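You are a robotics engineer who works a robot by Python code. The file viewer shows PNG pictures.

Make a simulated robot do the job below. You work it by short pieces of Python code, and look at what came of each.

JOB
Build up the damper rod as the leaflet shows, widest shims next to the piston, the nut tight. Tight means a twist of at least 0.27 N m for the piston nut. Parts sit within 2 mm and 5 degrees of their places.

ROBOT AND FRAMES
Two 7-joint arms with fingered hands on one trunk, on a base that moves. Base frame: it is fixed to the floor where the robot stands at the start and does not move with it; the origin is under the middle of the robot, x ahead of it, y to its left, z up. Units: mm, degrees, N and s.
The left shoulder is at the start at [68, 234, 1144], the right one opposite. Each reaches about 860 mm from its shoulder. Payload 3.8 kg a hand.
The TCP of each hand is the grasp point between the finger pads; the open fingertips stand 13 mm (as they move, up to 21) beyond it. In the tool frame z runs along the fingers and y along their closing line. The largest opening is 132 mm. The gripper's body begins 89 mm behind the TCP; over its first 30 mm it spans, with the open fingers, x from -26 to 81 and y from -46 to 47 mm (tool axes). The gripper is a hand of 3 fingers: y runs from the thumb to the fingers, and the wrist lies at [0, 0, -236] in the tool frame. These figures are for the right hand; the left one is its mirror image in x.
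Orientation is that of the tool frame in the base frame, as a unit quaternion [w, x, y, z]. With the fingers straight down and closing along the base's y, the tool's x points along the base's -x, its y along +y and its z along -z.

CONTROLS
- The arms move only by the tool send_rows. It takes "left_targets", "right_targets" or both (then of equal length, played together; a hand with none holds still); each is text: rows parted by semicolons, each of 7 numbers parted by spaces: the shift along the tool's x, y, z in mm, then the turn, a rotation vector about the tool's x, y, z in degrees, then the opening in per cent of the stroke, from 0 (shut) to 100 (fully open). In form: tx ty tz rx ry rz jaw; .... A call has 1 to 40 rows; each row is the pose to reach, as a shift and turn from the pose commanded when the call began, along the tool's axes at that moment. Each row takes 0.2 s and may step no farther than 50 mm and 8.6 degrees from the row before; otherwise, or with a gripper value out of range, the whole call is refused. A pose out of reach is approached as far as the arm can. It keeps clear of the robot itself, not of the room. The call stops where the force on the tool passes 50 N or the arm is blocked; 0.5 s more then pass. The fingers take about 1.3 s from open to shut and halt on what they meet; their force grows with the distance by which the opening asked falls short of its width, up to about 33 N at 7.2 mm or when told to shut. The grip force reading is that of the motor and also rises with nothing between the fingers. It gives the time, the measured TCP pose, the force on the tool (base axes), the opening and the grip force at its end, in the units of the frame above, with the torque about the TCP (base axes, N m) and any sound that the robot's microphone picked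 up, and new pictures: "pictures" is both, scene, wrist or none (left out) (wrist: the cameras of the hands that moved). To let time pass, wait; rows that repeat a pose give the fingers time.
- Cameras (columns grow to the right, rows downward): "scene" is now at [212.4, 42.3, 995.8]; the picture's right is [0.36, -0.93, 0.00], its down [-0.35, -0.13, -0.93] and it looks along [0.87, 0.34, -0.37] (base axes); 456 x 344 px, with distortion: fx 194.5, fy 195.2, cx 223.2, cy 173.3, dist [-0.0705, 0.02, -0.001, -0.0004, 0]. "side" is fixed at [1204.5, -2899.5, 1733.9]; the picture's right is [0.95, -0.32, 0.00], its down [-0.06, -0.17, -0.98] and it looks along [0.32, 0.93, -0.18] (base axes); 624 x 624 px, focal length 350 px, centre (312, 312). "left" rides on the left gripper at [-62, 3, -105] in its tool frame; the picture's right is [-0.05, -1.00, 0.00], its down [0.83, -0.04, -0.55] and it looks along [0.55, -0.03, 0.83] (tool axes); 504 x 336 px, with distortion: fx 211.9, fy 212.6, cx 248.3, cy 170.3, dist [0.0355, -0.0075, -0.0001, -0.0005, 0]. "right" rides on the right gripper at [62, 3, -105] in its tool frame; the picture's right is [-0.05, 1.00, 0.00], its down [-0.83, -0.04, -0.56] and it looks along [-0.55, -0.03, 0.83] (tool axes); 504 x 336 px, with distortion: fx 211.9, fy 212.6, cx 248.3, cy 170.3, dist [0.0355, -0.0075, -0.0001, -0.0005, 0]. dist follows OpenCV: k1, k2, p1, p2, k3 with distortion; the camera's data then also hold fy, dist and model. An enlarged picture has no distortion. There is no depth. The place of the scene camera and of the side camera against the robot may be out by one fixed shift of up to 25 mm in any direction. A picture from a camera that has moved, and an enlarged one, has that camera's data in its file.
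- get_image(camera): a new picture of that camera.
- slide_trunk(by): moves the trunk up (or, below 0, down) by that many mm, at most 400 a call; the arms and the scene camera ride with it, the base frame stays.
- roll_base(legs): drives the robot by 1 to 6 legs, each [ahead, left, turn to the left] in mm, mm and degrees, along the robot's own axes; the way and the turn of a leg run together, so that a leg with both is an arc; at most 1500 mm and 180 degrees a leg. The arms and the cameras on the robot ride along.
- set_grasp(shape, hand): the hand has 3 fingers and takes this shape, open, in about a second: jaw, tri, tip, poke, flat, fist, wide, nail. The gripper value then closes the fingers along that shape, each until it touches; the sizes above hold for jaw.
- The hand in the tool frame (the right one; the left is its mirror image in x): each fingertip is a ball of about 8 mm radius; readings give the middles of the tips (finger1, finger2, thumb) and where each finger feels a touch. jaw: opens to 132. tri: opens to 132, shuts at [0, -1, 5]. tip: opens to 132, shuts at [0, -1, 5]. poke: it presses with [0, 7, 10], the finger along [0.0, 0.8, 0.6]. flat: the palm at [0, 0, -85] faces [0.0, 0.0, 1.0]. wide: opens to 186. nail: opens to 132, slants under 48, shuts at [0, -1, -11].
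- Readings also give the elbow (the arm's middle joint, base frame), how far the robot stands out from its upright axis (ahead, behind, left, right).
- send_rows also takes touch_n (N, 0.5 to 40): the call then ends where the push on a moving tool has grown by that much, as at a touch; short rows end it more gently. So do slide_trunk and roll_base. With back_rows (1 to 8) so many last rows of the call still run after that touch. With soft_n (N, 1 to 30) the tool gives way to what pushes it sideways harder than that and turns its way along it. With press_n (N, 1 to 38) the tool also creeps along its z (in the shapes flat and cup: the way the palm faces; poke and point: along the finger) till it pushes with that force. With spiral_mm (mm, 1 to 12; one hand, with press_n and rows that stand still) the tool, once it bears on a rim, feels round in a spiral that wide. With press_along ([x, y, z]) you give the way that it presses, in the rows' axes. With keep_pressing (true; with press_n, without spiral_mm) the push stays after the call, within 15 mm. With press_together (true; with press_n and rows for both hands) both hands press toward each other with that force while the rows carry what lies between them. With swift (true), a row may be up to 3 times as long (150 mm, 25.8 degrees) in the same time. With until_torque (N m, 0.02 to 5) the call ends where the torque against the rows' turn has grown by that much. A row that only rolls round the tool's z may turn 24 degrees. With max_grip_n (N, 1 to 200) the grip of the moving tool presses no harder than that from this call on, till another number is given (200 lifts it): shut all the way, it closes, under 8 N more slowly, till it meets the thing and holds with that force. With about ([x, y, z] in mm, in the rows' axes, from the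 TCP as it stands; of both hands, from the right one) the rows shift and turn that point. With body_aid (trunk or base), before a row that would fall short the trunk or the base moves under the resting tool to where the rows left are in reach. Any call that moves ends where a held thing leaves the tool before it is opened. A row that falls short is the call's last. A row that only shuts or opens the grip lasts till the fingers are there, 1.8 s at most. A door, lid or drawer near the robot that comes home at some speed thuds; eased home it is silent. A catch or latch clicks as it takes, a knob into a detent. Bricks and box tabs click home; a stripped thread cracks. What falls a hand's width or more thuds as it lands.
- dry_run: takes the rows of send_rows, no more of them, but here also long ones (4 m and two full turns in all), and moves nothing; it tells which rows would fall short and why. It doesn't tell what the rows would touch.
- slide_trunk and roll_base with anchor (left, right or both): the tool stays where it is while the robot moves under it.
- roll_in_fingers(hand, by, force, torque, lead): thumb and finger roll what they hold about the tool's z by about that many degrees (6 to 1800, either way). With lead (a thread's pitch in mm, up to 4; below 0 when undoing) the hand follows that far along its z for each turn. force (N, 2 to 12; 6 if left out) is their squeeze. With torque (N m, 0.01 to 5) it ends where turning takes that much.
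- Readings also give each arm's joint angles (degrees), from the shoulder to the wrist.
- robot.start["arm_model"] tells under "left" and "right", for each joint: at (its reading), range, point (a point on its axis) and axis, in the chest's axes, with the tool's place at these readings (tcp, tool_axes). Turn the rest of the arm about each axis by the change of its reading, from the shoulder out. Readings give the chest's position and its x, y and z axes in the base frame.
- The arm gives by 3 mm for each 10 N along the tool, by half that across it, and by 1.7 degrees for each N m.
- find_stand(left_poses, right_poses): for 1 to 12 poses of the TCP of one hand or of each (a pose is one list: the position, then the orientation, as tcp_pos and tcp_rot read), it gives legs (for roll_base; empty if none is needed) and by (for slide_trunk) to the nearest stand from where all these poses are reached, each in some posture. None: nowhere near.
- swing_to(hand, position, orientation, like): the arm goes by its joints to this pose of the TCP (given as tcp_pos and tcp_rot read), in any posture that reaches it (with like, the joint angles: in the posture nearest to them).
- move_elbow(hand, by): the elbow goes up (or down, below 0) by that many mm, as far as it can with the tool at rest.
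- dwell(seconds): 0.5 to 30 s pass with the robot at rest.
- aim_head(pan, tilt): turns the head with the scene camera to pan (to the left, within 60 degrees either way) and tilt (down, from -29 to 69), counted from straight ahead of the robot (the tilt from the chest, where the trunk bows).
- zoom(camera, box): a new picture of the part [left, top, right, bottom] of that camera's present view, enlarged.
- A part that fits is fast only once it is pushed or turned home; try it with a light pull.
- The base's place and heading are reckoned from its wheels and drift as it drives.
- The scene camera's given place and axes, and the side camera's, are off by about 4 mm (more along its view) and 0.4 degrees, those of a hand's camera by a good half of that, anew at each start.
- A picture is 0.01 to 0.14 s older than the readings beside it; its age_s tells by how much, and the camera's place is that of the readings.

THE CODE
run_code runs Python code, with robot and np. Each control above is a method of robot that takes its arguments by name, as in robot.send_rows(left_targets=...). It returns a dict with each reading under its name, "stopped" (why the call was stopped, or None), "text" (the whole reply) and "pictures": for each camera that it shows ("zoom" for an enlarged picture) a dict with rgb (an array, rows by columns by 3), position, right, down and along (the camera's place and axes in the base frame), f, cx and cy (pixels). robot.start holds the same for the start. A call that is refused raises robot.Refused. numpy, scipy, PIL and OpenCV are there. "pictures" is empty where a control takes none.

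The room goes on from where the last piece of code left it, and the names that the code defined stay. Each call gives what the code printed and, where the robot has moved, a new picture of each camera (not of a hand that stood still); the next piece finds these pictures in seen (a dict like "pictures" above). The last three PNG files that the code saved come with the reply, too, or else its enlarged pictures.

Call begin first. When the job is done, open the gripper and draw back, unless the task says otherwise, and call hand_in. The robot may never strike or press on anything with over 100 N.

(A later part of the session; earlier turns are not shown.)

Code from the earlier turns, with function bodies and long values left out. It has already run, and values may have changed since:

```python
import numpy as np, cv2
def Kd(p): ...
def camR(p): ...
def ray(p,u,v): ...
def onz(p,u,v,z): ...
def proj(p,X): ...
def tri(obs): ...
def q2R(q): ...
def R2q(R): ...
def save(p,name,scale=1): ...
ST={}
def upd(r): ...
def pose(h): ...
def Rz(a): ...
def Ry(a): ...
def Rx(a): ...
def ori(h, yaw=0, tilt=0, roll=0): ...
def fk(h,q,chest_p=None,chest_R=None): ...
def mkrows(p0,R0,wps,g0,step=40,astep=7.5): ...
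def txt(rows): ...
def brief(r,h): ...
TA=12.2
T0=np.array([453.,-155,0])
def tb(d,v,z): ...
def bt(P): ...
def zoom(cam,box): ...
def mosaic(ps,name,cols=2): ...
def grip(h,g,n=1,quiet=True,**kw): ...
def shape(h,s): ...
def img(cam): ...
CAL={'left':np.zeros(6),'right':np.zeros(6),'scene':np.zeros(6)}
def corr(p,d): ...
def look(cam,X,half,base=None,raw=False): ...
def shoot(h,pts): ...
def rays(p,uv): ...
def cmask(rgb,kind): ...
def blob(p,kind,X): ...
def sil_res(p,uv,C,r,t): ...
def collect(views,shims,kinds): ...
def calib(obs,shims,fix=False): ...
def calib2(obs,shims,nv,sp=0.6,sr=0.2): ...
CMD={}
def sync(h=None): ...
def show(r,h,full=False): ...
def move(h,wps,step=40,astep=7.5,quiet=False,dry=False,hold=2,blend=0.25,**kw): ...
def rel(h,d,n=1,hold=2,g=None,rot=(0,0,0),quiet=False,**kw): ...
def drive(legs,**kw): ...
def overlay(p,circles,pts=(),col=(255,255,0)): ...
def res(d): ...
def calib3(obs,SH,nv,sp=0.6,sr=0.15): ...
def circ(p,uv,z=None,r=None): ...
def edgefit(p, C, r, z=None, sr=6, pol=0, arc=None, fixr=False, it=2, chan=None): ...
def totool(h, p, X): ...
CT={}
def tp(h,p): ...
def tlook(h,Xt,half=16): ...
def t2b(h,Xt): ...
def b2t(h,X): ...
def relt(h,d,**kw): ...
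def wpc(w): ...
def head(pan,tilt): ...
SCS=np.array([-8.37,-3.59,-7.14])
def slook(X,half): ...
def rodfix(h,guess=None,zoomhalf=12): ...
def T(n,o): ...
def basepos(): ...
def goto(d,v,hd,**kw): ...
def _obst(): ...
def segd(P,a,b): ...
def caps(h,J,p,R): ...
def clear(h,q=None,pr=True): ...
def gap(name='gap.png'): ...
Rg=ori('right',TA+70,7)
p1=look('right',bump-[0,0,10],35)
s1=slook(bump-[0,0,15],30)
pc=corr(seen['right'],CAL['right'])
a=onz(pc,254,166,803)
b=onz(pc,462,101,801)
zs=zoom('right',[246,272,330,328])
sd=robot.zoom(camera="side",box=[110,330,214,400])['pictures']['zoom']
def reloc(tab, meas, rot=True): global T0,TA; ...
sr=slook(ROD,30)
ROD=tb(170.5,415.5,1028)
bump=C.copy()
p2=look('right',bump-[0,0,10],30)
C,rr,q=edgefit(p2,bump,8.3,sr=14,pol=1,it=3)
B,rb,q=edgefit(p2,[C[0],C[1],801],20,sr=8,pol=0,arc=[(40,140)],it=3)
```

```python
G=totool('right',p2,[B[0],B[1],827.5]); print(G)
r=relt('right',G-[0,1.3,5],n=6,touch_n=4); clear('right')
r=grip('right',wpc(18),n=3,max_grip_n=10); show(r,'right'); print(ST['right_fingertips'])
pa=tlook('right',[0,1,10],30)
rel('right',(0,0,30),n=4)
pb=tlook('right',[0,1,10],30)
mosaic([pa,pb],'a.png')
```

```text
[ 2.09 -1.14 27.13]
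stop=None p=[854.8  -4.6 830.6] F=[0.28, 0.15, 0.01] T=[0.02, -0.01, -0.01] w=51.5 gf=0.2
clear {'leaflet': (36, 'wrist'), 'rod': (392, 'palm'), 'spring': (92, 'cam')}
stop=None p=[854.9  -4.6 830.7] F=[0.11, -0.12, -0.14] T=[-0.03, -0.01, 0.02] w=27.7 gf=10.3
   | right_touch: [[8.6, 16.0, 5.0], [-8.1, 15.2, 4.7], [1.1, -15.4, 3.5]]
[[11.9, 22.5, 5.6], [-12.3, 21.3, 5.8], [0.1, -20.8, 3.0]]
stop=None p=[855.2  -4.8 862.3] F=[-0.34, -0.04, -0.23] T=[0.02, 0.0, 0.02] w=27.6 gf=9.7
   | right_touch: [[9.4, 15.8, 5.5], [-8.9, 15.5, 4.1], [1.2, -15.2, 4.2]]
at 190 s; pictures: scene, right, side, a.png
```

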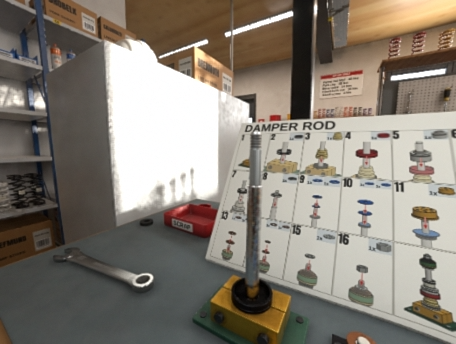

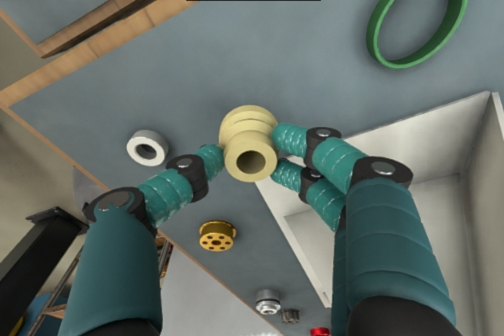

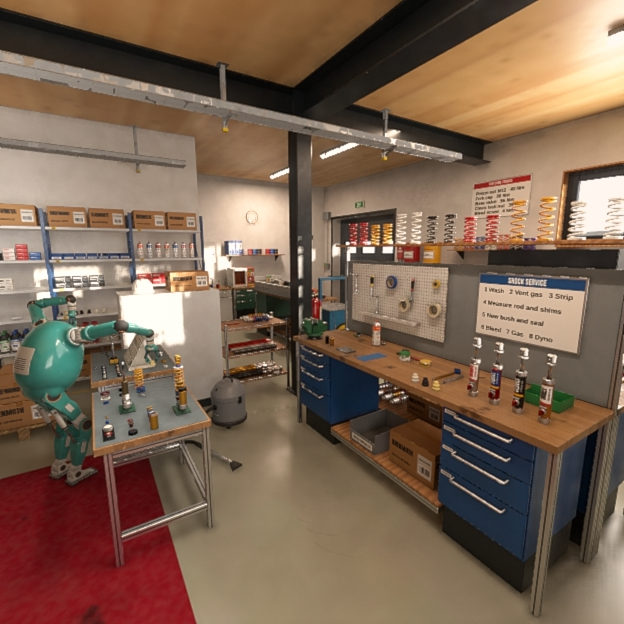

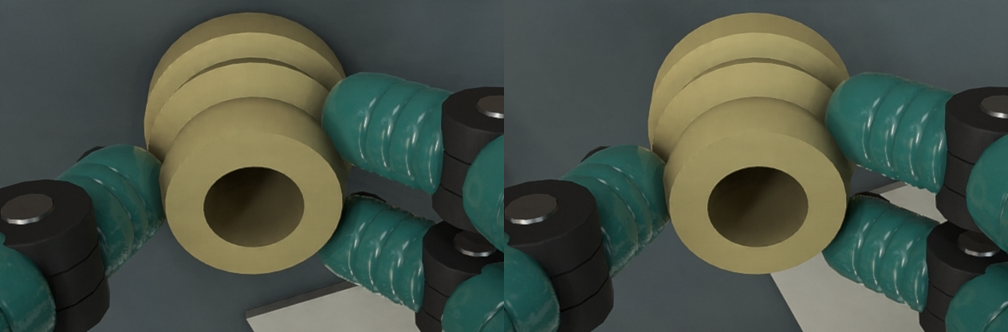

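```python
move('right',[(tb(425,25,950),None,None),(tb(400,10,1110),None,None)],step=30,quiet=True)
Rg=Rz(40)@CMD['right'][1]
move('right',[(tb(200,250,1100),Rz(20)@CMD['right'][1],None),(ROD+[0,0,50]+Rz(TA+110)@[40,0,0],Rg,None)],step=30); clear('right')
def hlook(h,X,half):
    # picture posed by the commanded tool pose (no reading noise)
    t=tlook(h,b2t(h,X),half); p,R=CMD[h]; t['position']=p+R@CT[h][0]; t['right'],t['down'],t['along']=(R@CT[h][1]).T; return t
t1=hlook('right',ROD,12); s1=slook(ROD+[0,0,15],40)
Xp=CMD['right'][0]
t2=hlook('right',Xp-[0,0,12],30)
Ct,rr,q=edgefit(t2,Xp+[0,0,3],8.3,sr=14,pol=1,it=3,fixr=True); print(Ct-Xp,rr,q)
mosaic([overlay(t1,[(ROD,4.3)]),overlay(t2,[(Ct,8.3),(Ct-[0,0,34],20)]),s1],'a.png',3)
```

```text
stop=None p=[ 515.5  311.5 1079.2] F=[-0.12, 0.29, -0.41] T=[0.01, -0.01, 0.02] w=27.7 gf=10.2 q=[124.8, 50.1, -69.9, 104.0, 112.1, -90.6, -81.8] el=[ 286.94  156.33 1262.6 ]
   | right_touch: [[9.0, 15.8, 5.1], [-8.3, 14.5, 3.8], [0.8, -15.3, 3.8]]
clear {'leaflet': (174, 'elbow'), 'rod': (137, 'palm'), 'spring': (301, 'upper')}
[-0.52 -0.89  4.9 ] 8.3 0.99
at 197 s; pictures: scene, right, side, a.png
```

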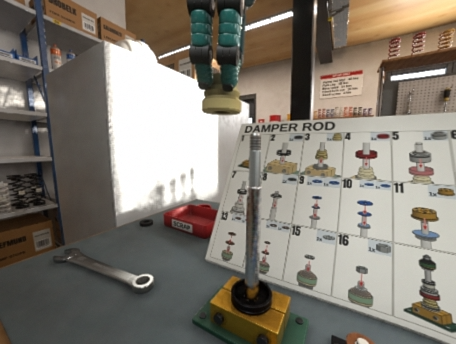

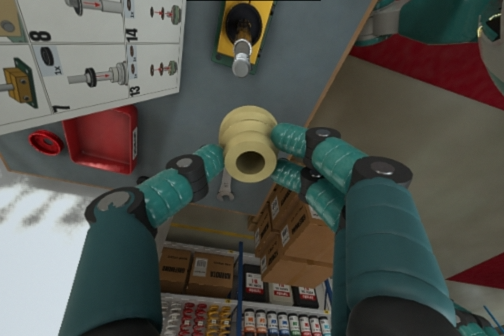

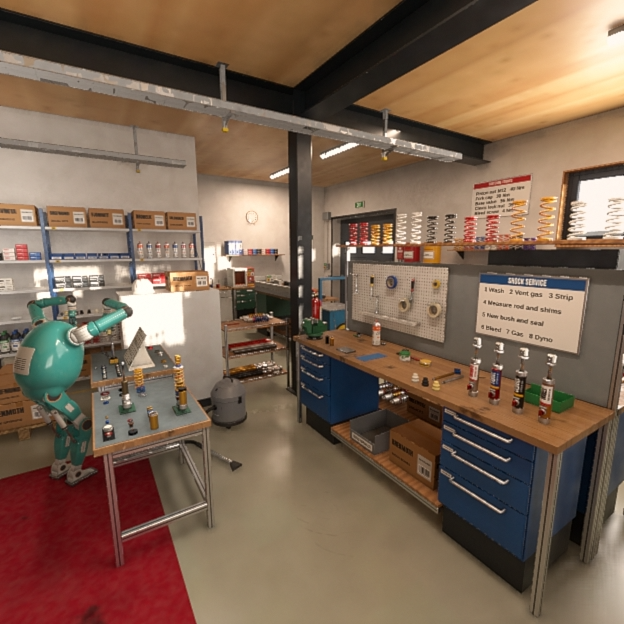

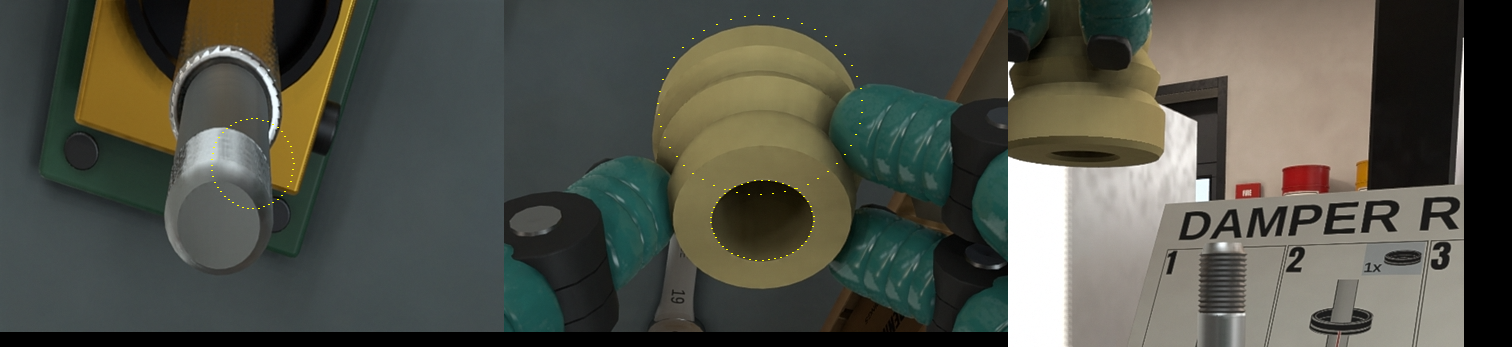

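```python
ROD=onz(t1,218,224,1028); print(bt(ROD))
Ct,rr,q=edgefit(t2,Xp+[0,0,3],8.3,sr=14,pol=1,it=3); print(Ct-Xp,rr,q)
Bt,rb,q=edgefit(t2,Ct-[0,0,33.5],20,sr=14,pol=-1,arc=[(35,150)],it=3); print(Bt-Xp,rb,q)
off=(Ct+Bt)/2-Xp
move('right',[([ROD[0]-off[0],ROD[1]-off[1],1028+31+4],None,None)],step=10)
Xp=CMD['right'][0]
t2=hlook('right',Xp-[0,0,40],30); s1=slook(ROD+[0,0,5],30)
save(overlay(t2,[(ROD-[0,0,54],8),([ROD[0],ROD[1],848],23.7),(Xp+off+[0,0,-16.7],20)]),'a.png',2); save(s1,'b.png',2)
```

```text
[ 172.2   422.22 1028.  ]
[-1.3   0.44  3.  ] 8.471695349981246 0.99
[ -1.36   1.35 -30.5 ] 20.00384371341314 1.0
stop=None p=[ 534.9  286.4 1061.2] F=[-0.01, -0.18, -0.13] T=[0.02, 0.01, 0.0] w=27.7 gf=10.5 q=[121.5, 55.8, -69.2, 110.0, 111.3, -89.7, -82.3] el=[ 299.83  120.45 1251.5 ]
   | right_touch: [[8.9, 16.2, 4.6], [-8.6, 15.2, 3.9], [-0.4, -15.4, 4.1]]
at 198 s; pictures: scene, right, side, a.png, b.png
```

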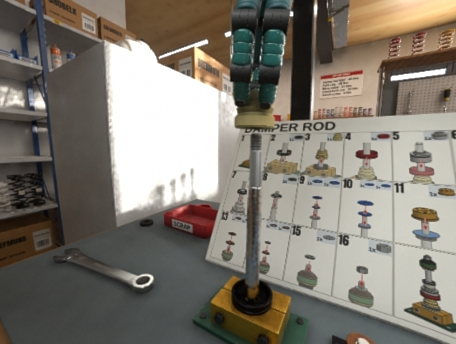

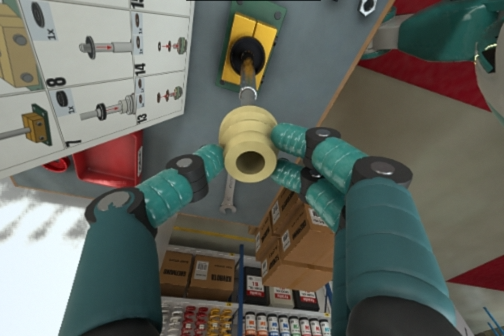

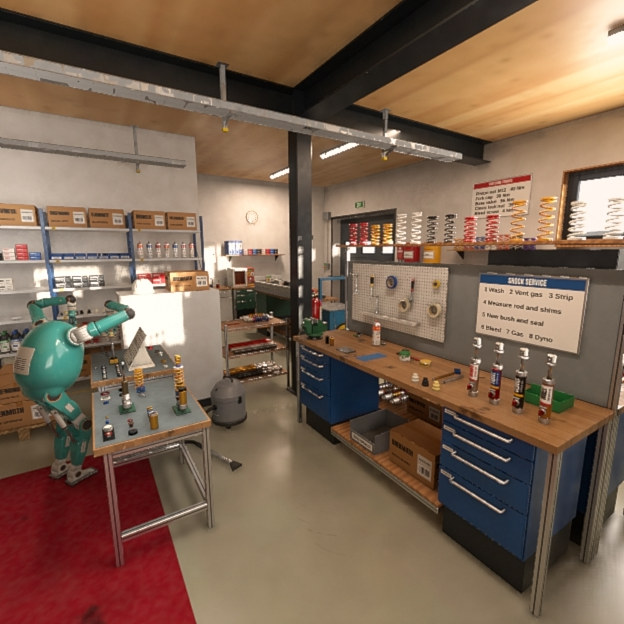

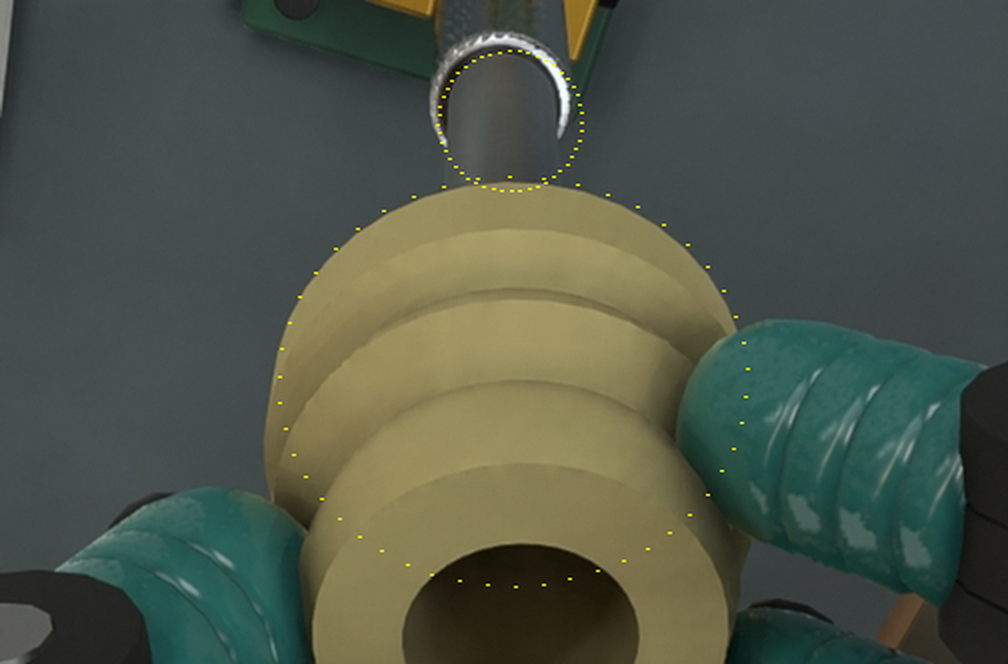

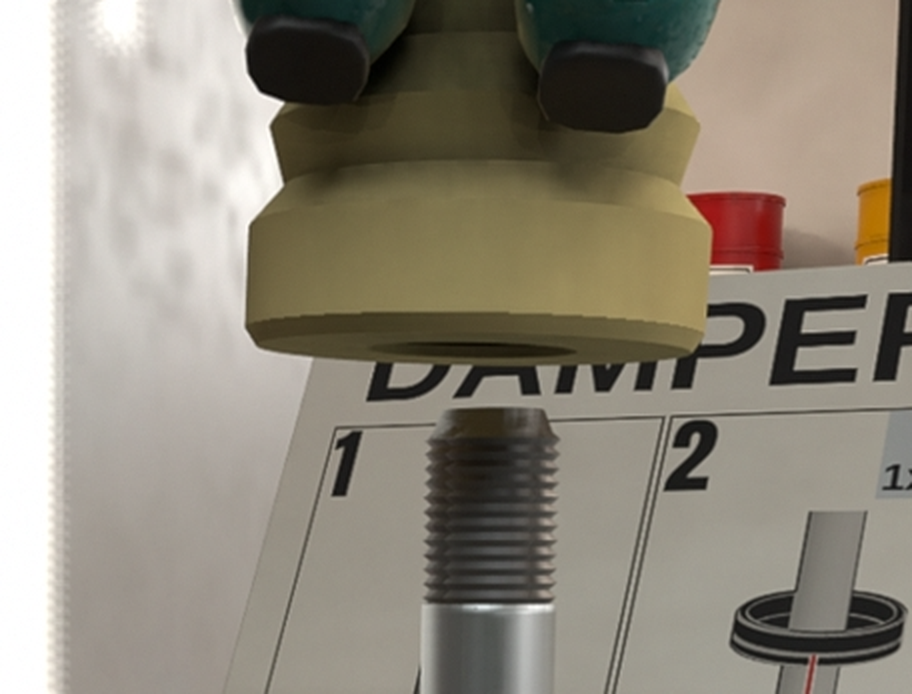

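```python
Sh=onz(t2,501/2,104/2,974); print(Sh-ROD)
hr=t2['right'].copy(); hr[2]=0; sr_=np.cross(np.r_[(ROD-s1['position'])[:2],0],[0,0,1]); sr_/=np.linalg.norm(sr_)
d=np.linalg.solve(np.array([hr[:2],sr_[:2]]),[(Sh-ROD)@hr,1.55]); print(d)
rel('right',[d[0],d[1],0],hold=1,quiet=True); ROD=ROD+np.r_[d,0]
r=rel('right',[0,0,-12],n=6,touch_n=3,hold=0)
if not r['stopped']: r=rel('right',[0,0,-44],n=14,touch_n=3,hold=0)
Xp=CMD['right'][0]
t2=hlook('right',Xp-[0,0,15],30); s1=slook(ROD-[0,0,50],30)
save(overlay(t2,[(ROD,4.3),(ROD-[0,0,18],5.9),([ROD[0],ROD[1],930],8),(Xp+off+[0,0,-16.7],20)]),'a.png',2); save(s1,'b.png',2)
```

```text
[  1.91  -1.45 -54.  ]
[ 1.55 -0.81]
stop=None p=[ 537.3  283.4 1050.6] F=[-0.4, 0.3, -0.4] T=[0.01, -0.02, 0.02] w=27.7 gf=10.1
   | right_touch: [[9.2, 16.6, 5.6], [-7.9, 14.8, 3.7], [-0.2, -15.2, 3.7]]
stop=None p=[ 537.2  282.9 1005.3] F=[0.8, -0.4, -0.2] T=[0.01, -0.01, -0.02] w=25.4 gf=10.2
   | right_touch: [[8.7, 14.6, 5.2], [-7.8, 14.6, 5.3], [-0.5, -15.8, 4.5]]
at 204 s; pictures: scene, right, side, a.png, b.png
```

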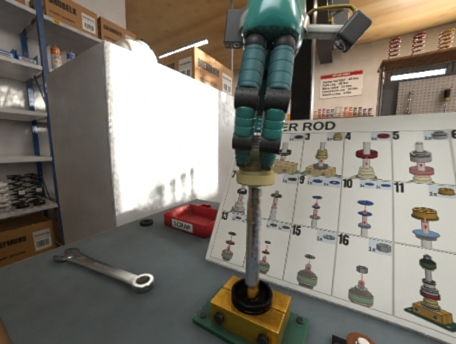

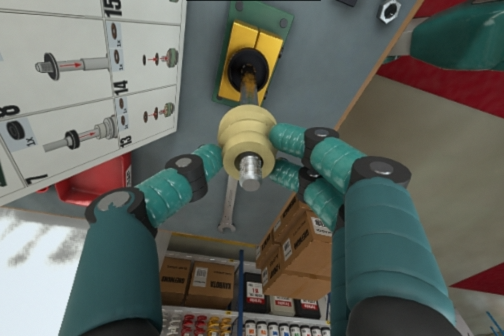

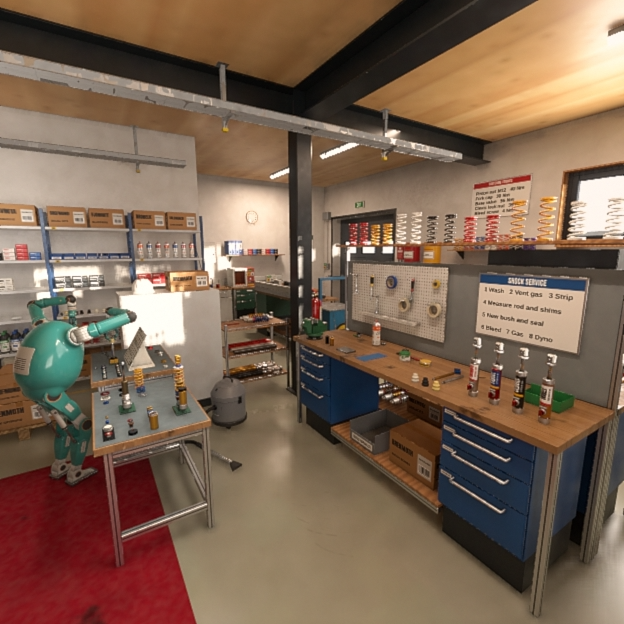

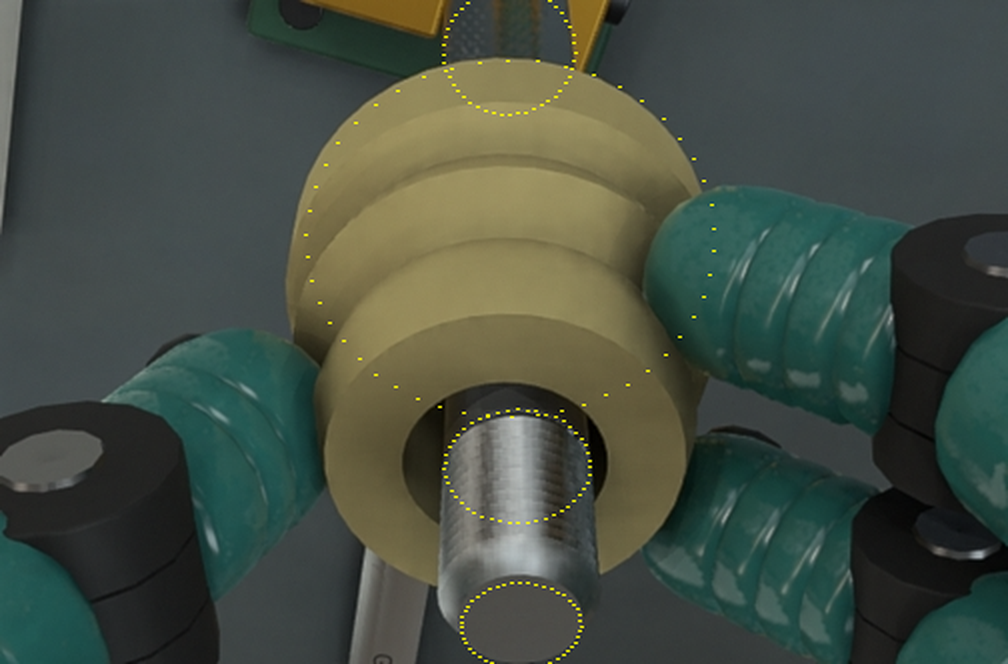

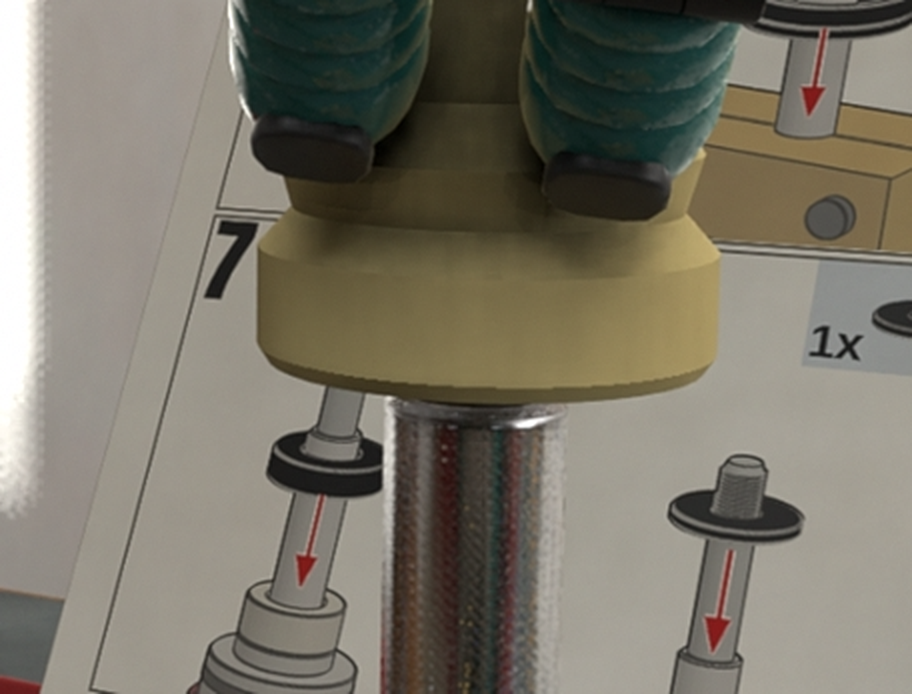

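```python
def lat(h,t,s,dh,ds):
    hr=np.array(t['right']).copy(); hr[2]=0; hr/=np.linalg.norm(hr); sr_=np.cross(np.r_[(ROD-s['position'])[:2],0],[0,0,1]); sr_/=np.linalg.norm(sr_)
    return np.r_[np.linalg.solve(np.array([hr[:2],sr_[:2]]),[dh,ds]),0]
d=lat('right',t2,s1,1.0,-0.9); print(d)
rel('right',d,hold=1,quiet=True)
r=rel('right',[0,0,-10],n=10,touch_n=4,hold=0)
if not r['stopped']: r=rel('right',[0,0,-43],n=20,touch_n=4,hold=2)
print(b2t('right',ROD),ST['right_fingertips'])
s1=slook(ROD-[0,0,60],70); save(s1,'a.png',2)
```

```text
[-1.27  0.22  0.  ]
stop=None p=[534.6 283.1 995.9] F=[0.0, 0.2, 0.1] T=[0.04, -0.02, 0.01] w=25.6 gf=10.6
   | right_touch: [[8.9, 15.5, 5.4], [-7.6, 15.4, 5.3], [0.4, -16.3, 4.4]]
stop=None p=[535.8 283.4 954.4] F=[0.96, -0.37, 0.35] T=[0.05, -0.02, 0.01] w=25.8 gf=10.3
   | right_touch: [[9.0, 15.4, 4.4], [-7.9, 13.9, 5.3], [1.4, -16.4, 4.0]]
[ -9.17   0.09 -73.88] [[11.8, 20.8, 5.9], [-11.4, 18.8, 5.2], [0.2, -22.4, 4.6]]
at 211 s; pictures: scene, right, side, a.png
```

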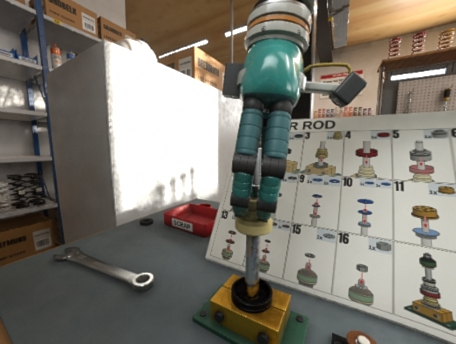

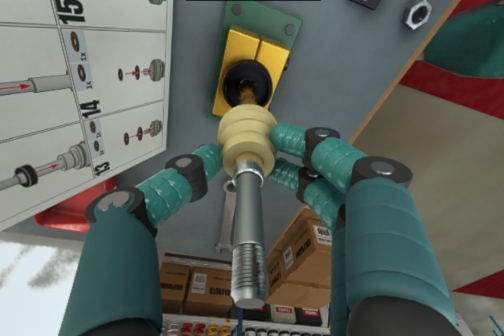

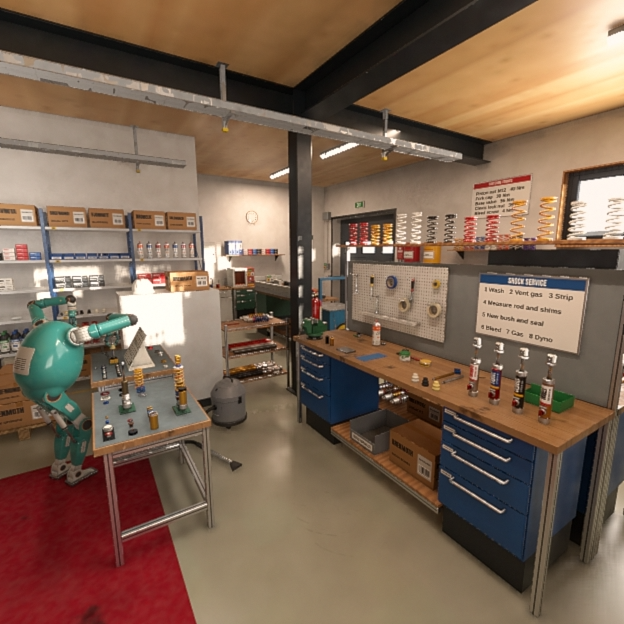

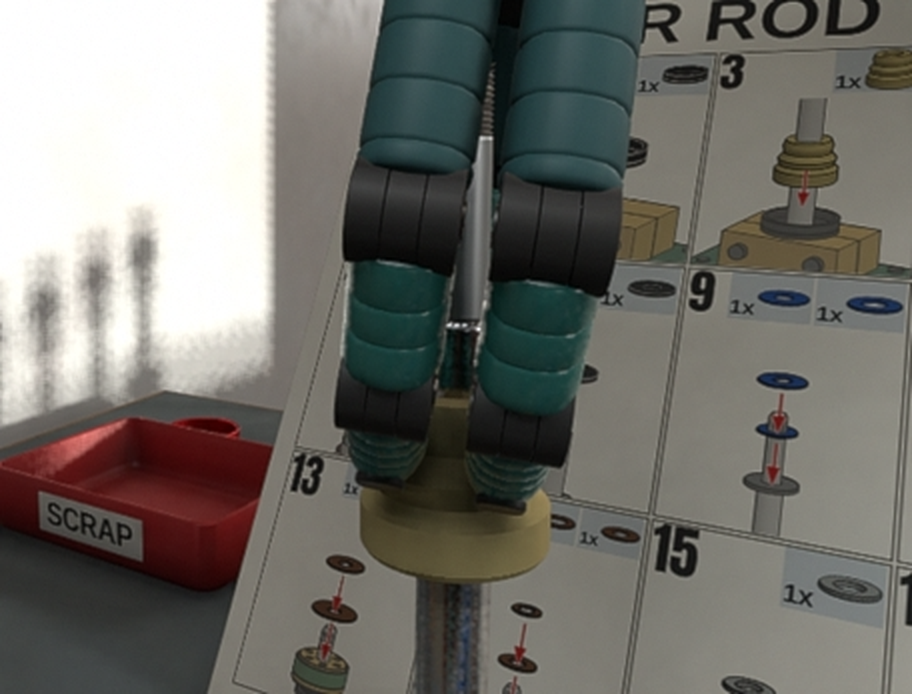

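```python
r=rel('right',[0,0,-6],n=4,touch_n=4,hold=0,quiet=True)
r=grip('right',wpc(48),n=4); show(r,'right')
r=rel('right',[0,0,125],n=6,touch_n=6)
s1=slook(ROD-[0,0,170],40)
t1=hlook('right',ROD,12)
mosaic([overlay(t1,[(ROD,4.3)]),overlay(s1,[([ROD[0],ROD[1],841+34],14.5),([ROD[0],ROD[1],848],23.7)])],'a.png',2)
```

```text
stop=None p=[534.1 284.2 947.7] F=[0.6, 0.34, 0.01] T=[0.01, -0.01, -0.01] w=47.6 gf=0.0
stop=None p=[ 535.   285.6 1073.5] F=[-0.25, -0.01, 0.12] T=[0.0, -0.02, -0.01] w=47.6 gf=0.0
at 220 s; pictures: scene, right, side, a.png
```

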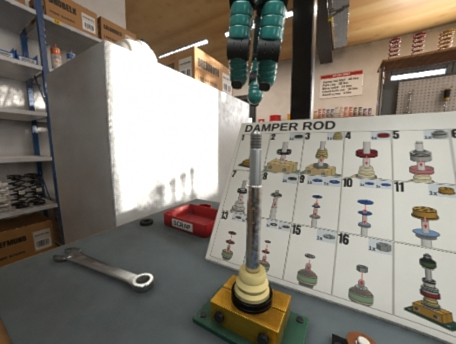

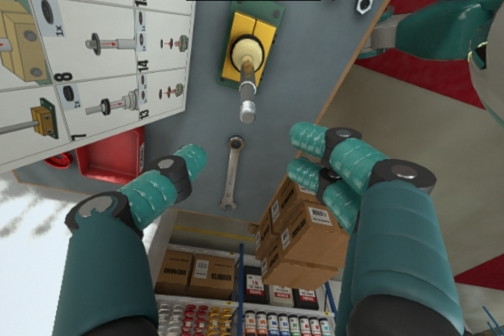

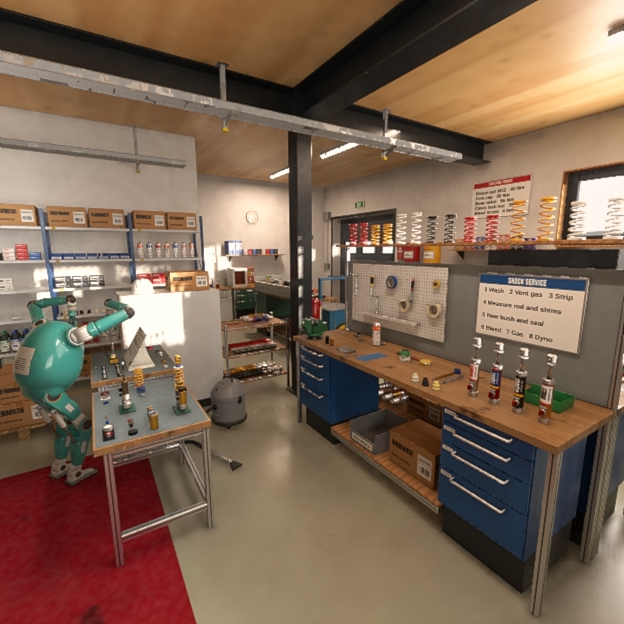

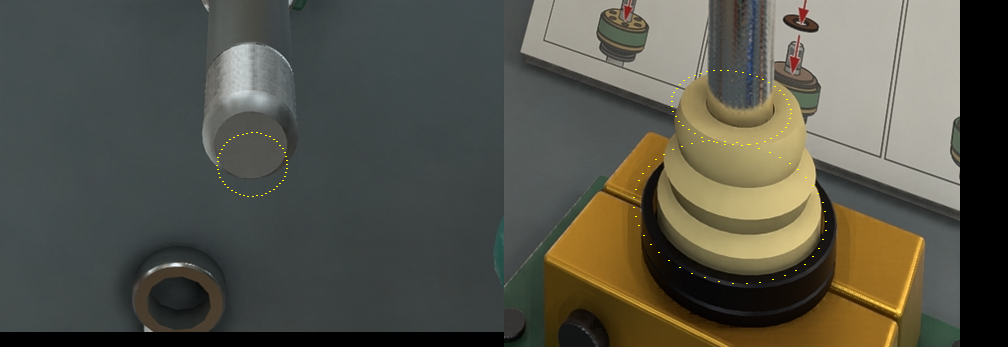

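```python
reloc([(170.5,415.5),(451.3,130.5)],[ROD,onz(p1,237,285,803)],rot=False)
move('right',[(tb(200,300,1110),ori('right',TA+70),None),(tb(420,10,1110),None,None),(tb(510,40,1000),ori('right',TA+50),wpc(50))],step=35); clear('right')
move('right',[(tb(520,65,860),None,None)],step=25); clear('right')
sp=tb(523,71,810.5)
p1=hlook('right',sp,26); save(overlay(p1,[(sp,15),(sp,8.3)]),'a.png',2)
```

```text
frame [ 448.52 -158.93    0.  ] 11.18123628378512
stop=None p=[941.4 -21.2 998.7] F=[0.32, 0.1, -0.41] T=[0.0, 0.01, 0.01] w=49.5 gf=0.0 q=[106.1, 99.1, -85.0, 77.6, 105.3, -91.2, -103.3] el=[ 254.75 -115.36 1219.4 ]
clear {'leaflet': (96, 'palm'), 'rod': (395, 'upper'), 'spring': (230, 'cam')}
stop=None p=[944.2   3.5 859.9] F=[0.25, -0.44, -0.47] T=[0.0, 0.0, 0.01] w=49.5 gf=0.1 q=[92.5, 91.7, -89.6, 77.8, 105.7, -71.7, -101.1] el=[ 278.37  -94.34 1180.1 ]
clear {'leaflet': (88, 'fore'), 'rod': (384, 'upper'), 'spring': (165, 'cam')}
at 226 s; pictures: scene, right, side, a.png
```

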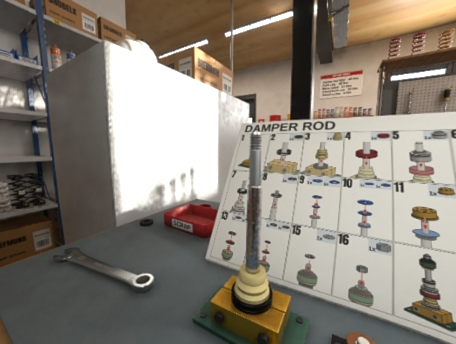

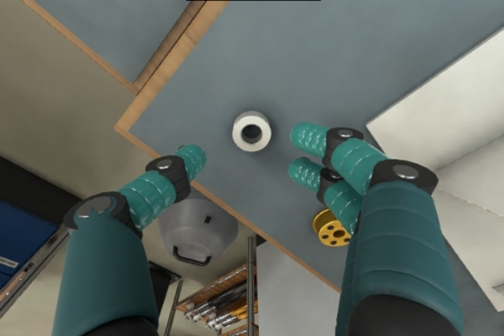

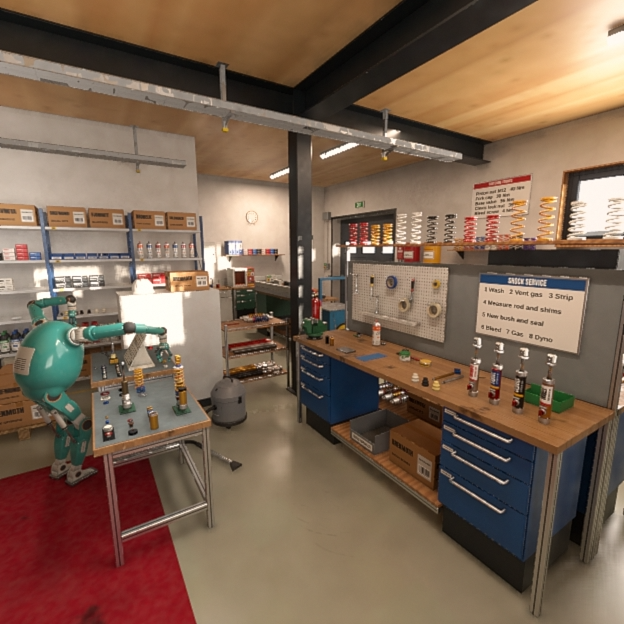

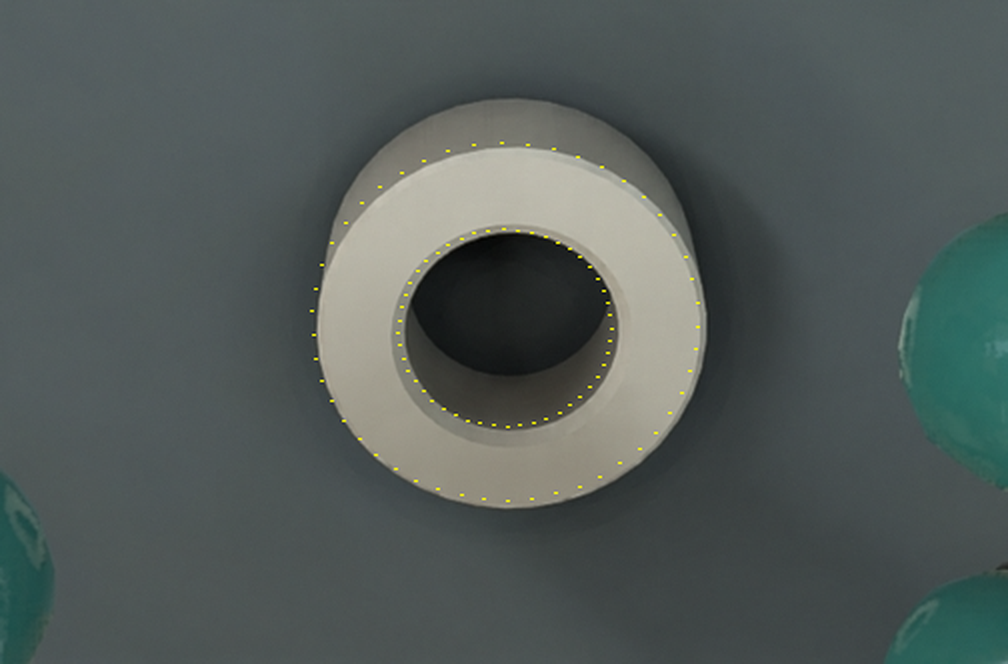

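```python
helper10 = r'''
def hlook(h,X,half):
    t=tlook(h,b2t(h,X),half); p,R=CMD[h]; t['position']=p+R@CT[h][0]; t['right'],t['down'],t['along']=(R@CT[h][1]).T; return t
def slook(X,half):
    b=img('scene'); CAL['scene']=np.r_[camR(b)@SCS,0.21,0,0]; return look('scene',X,half,b)
def ycen(r): return (r+8-np.sqrt((r+8)**2-144)-1)/2
def hover(h,C,r,z,w):
    p,R=CMD[h]; tgt=np.array([C[0],C[1],z])-R@np.array([0,ycen(r),0]); d=tgt-p
    return rel(h,d,n=max(1,int(np.ceil(np.linalg.norm(d)/12))),g=wpc(w),quiet=True)
def touchdown(h,back=0.8):
    z=CMD[h][0][2]
    if z>819: rel(h,(0,0,819-z),n=max(1,int((z-819)/6)),hold=0,touch_n=4,quiet=True)
    r=rel(h,(0,0,-8),n=8,hold=0,touch_n=2.0)
    if r['stopped']: rel(h,(0,0,back),hold=1,quiet=True)
    return r
'''
open('helpers.py','a').write(helper10); exec(helper10)
C,rr,q=edgefit(p1,sp,15,sr=8,pol=-1,arc=[(180,360)],it=3); print(bt(C),rr,q)
B,rb,q=edgefit(p1,[C[0],C[1],801],15,sr=8,pol=-1,arc=[(40,140)],it=3); print(bt(B),rb,q)
hover('right',(C+B)/2,15,830,44)
p2=hlook('right',C,26); C,rr,q=edgefit(p2,C+[0,0,1.5],15,sr=16,pol=-1,arc=[(180,360)],it=3); print(bt(C),rr,q,b2t('right',C))
assert q>0.8
hover('right',C,15,826,44); touchdown('right'); clear('right')
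r=grip('right',wpc(16),n=3,max_grip_n=10); show(r,'right')
rel('right',(0,0,30),n=4)
pb=tlook('right',[0,1,8],26)
mosaic([overlay(p2,[(C,rr)]),pb],'a.png')
```

```text
[522.96  71.69 810.5 ] 15.153694599115456 1.0
[522.51  71.17 801.  ] 15.035987529232699 1.0
[522.05  69.49 812.  ] 14.966623996792073 0.93 [ 1.94  0.48 18.  ]
stop=Y:stopped in row 7 (right hand): the force on the tool changed by as much as was asked; the commanded pose now l p=[946.6  10.9 814.6] F=[-0.4, -0.2, -0.1] T=[0.0, 0.01, 0.02] w=44.3 gf=0.0
   | right_touch: [-, [-12.0, 30.0, 13.6], -]
clear {'leaflet': (76, 'fore'), 'rod': (379, 'upper'), 'spring': (165, 'cam')}
stop=None p=[948.5  10.4 814.8] F=[0.18, 0.29, -0.09] T=[0.01, 0.02, 0.02] w=25.0 gf=7.1
   | right_touch: [[8.3, 15.5, 4.9], [-7.3, 13.4, 5.0], [0.4, -12.5, 3.6]]
stop=None p=[948.4  10.8 846.1] F=[-0.18, -0.07, -0.38] T=[-0.02, 0.01, -0.01] w=25.1 gf=7.0
   | right_touch: [[7.7, 14.8, 4.8], [-7.7, 13.9, 5.6], [-0.4, -13.0, 3.6]]
at 234 s; pictures: scene, right, side, a.png
```

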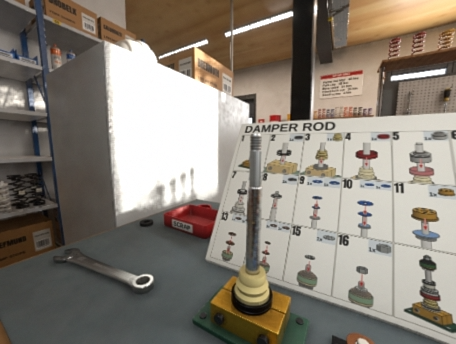

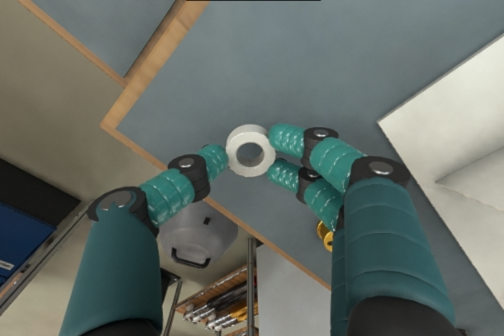

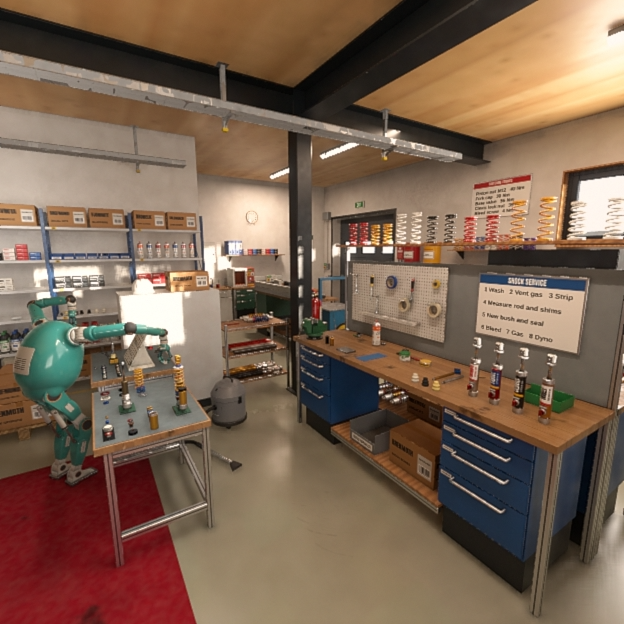

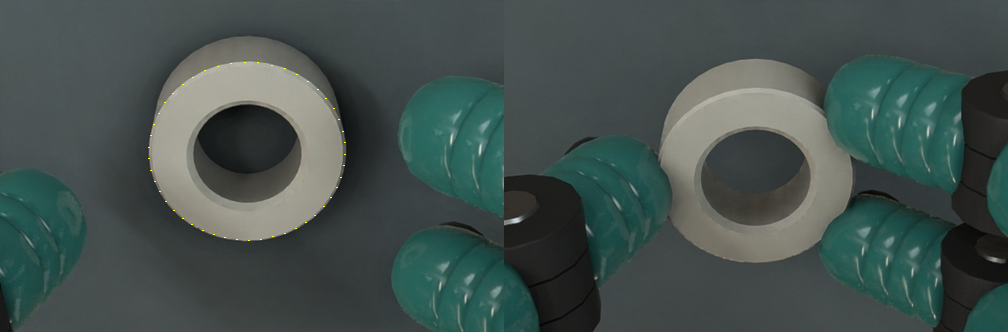

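```python
r=grip('right',wpc(12),n=2); show(r,'right')
move('right',[(tb(515,40,900),None,None),(tb(480,0,1100),None,None),(tb(200,140,1110),ori('right',TA+34),None)],step=35); clear('right')
drive([[0,0,-46]])
goto(-180,410,-12)
head(15,8)
sr=slook(tb(170.5,415.5,1028),30); zg=gap()
save(overlay(sr,[(tb(170.5,415.5,1028),4.3)]),'a.png')
print(bt(pose('left')[0]),bt(pose('right')[0]))
```

```text
stop=None p=[948.4  10.9 845.9] F=[0.02, 0.02, -0.18] T=[0.02, 0.02, 0.02] w=25.1 gf=7.0
   | right_touch: [[8.3, 15.4, 4.7], [-7.8, 14.1, 5.1], [0.5, -13.2, 3.1]]
stop=None p=[ 620.    17.6 1110.7] F=[-0.22, 0.48, 0.3] T=[-0.01, 0.02, -0.01] w=23.2 gf=7.3 q=[123.1, 105.4, -62.2, 133.9, 130.8, -104.3, -25.8] el=[ 218.62 -145.53 1256.5 ]
   | right_touch: [[8.0, 14.5, 4.8], [-7.7, 13.7, 4.5], [-0.3, -13.0, 4.4]]
clear {'leaflet': (215, 'palm'), 'rod': (298, 'palm'), 'spring': (267, 'upper')}
base [-190.06  216.9     0.  ] hd -9.8 stop None [360.0, 280.0, 575.0, 602.0]
base [-183.97  410.7     0.  ] hd -11.8 stop None [360.0, 280.0, 576.0, 601.0]
[ 162.12  586.12 1098.9 ] [  29.74   68.56 1112.5 ]
at 245 s; pictures: scene, right, left, side, gap.png, a.png
```

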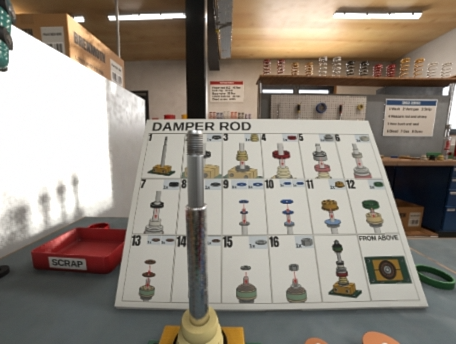

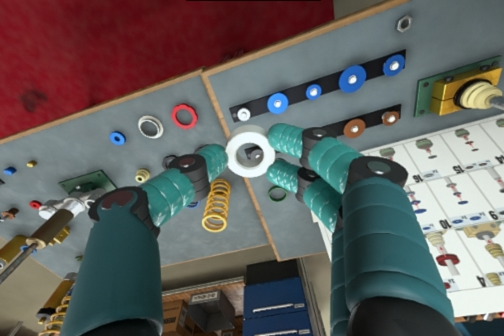

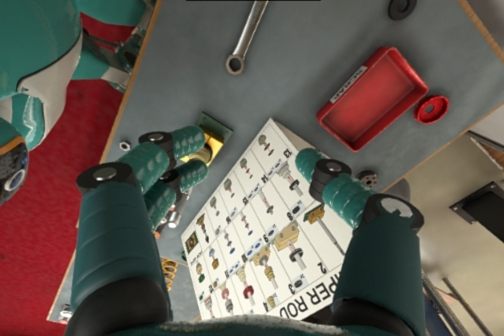

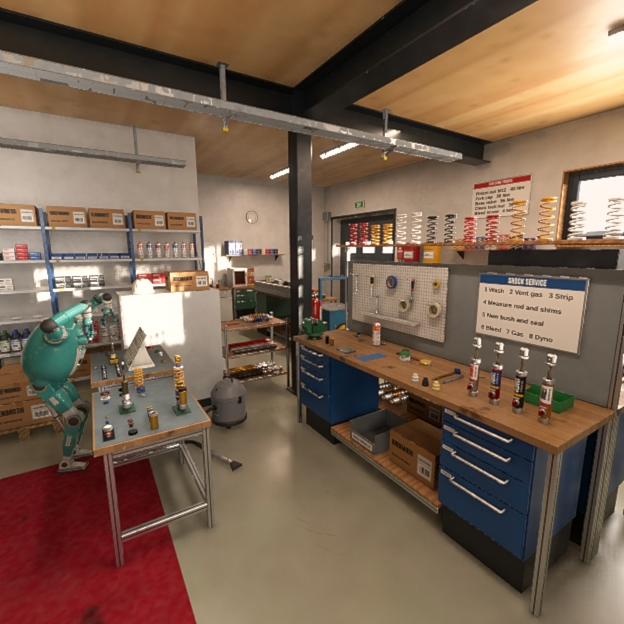

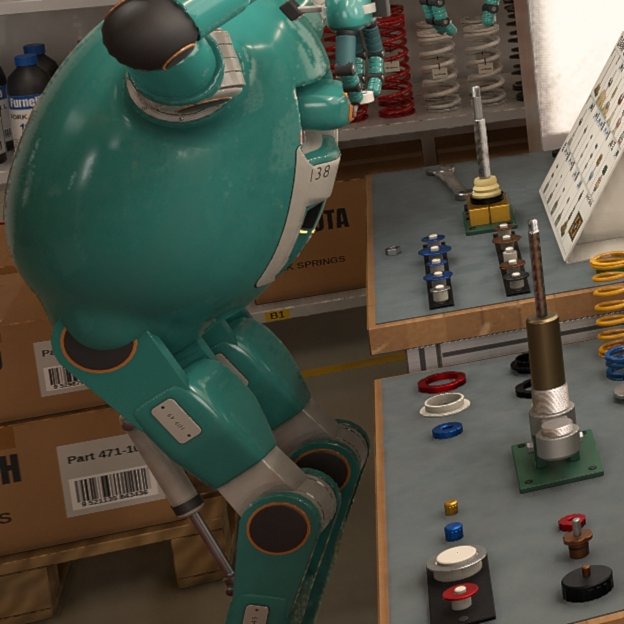

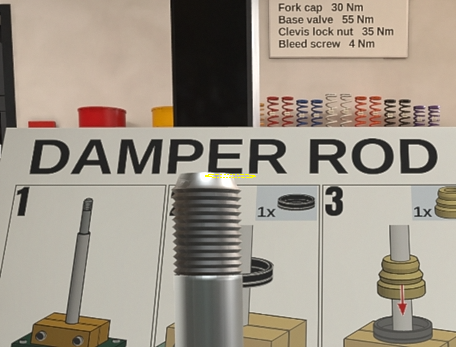

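```python
pl=corr(seen['left'],CAL['left'])
print('leafBL',bt(onz(pl,272,118,802)),'wrench ring',bt(onz(pl,235,65,808)),'red',bt(onz(pl,431,109,806)))
move('left',[(tb(300,730,1080),ori('left',TA-10),wpc(66)),(tb(480,735,950),None,None),(tb(488,735,870),None,None)],dry=True)
move('left',[(tb(300,730,1080),ori('left',TA-10),wpc(66)),(tb(480,735,950),None,None)]); clear('left')
move('left',[(tb(488,735,870),None,None)]); clear('left')
rc=tb(489,735,812)
p1=hlook('left',rc,34); save(overlay(p1,[(rc,25)]),'a.png',2)
```

```text
leafBL [243.21 549.25 802.  ] wrench ring [131.58 583.52 808.  ] red [470.48 738.88 806.  ]
every row is in reach
stop=None p=[775.4 653.3 950.1] F=[0.47, -0.12, -0.36] T=[-0.02, 0.02, -0.01] w=65.2 gf=0.1 q=[113.3, 76.4, -101.3, 62.8, -68.3, 82.0, 98.7] el=[ 189.59  804.03 1217.4 ]
   | right_touch: [[8.0, 14.0, 5.0], [-7.8, 14.8, 4.8], [1.0, -13.8, 3.7]]
clear {'leaflet': (151, 'palm'), 'rod': (294, 'upper'), 'spring': (788, 'upper')}
stop=None p=[785.2 656.4 869.2] F=[0.01, 0.07, 0.07] T=[-0.03, 0.02, -0.02] w=65.2 gf=0.0 q=[104.2, 72.2, -101.0, 59.4, -67.9, 73.6, 97.2] el=[ 203.99  796.9  1179.4 ]
   | right_touch: [[7.9, 13.9, 4.7], [-8.1, 14.2, 4.7], [-0.2, -13.2, 3.8]]
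clear {'leaflet': (164, 'wrist'), 'rod': (285, 'upper'), 'spring': (782, 'upper')}
at 250 s; pictures: scene, left, side, a.png
```

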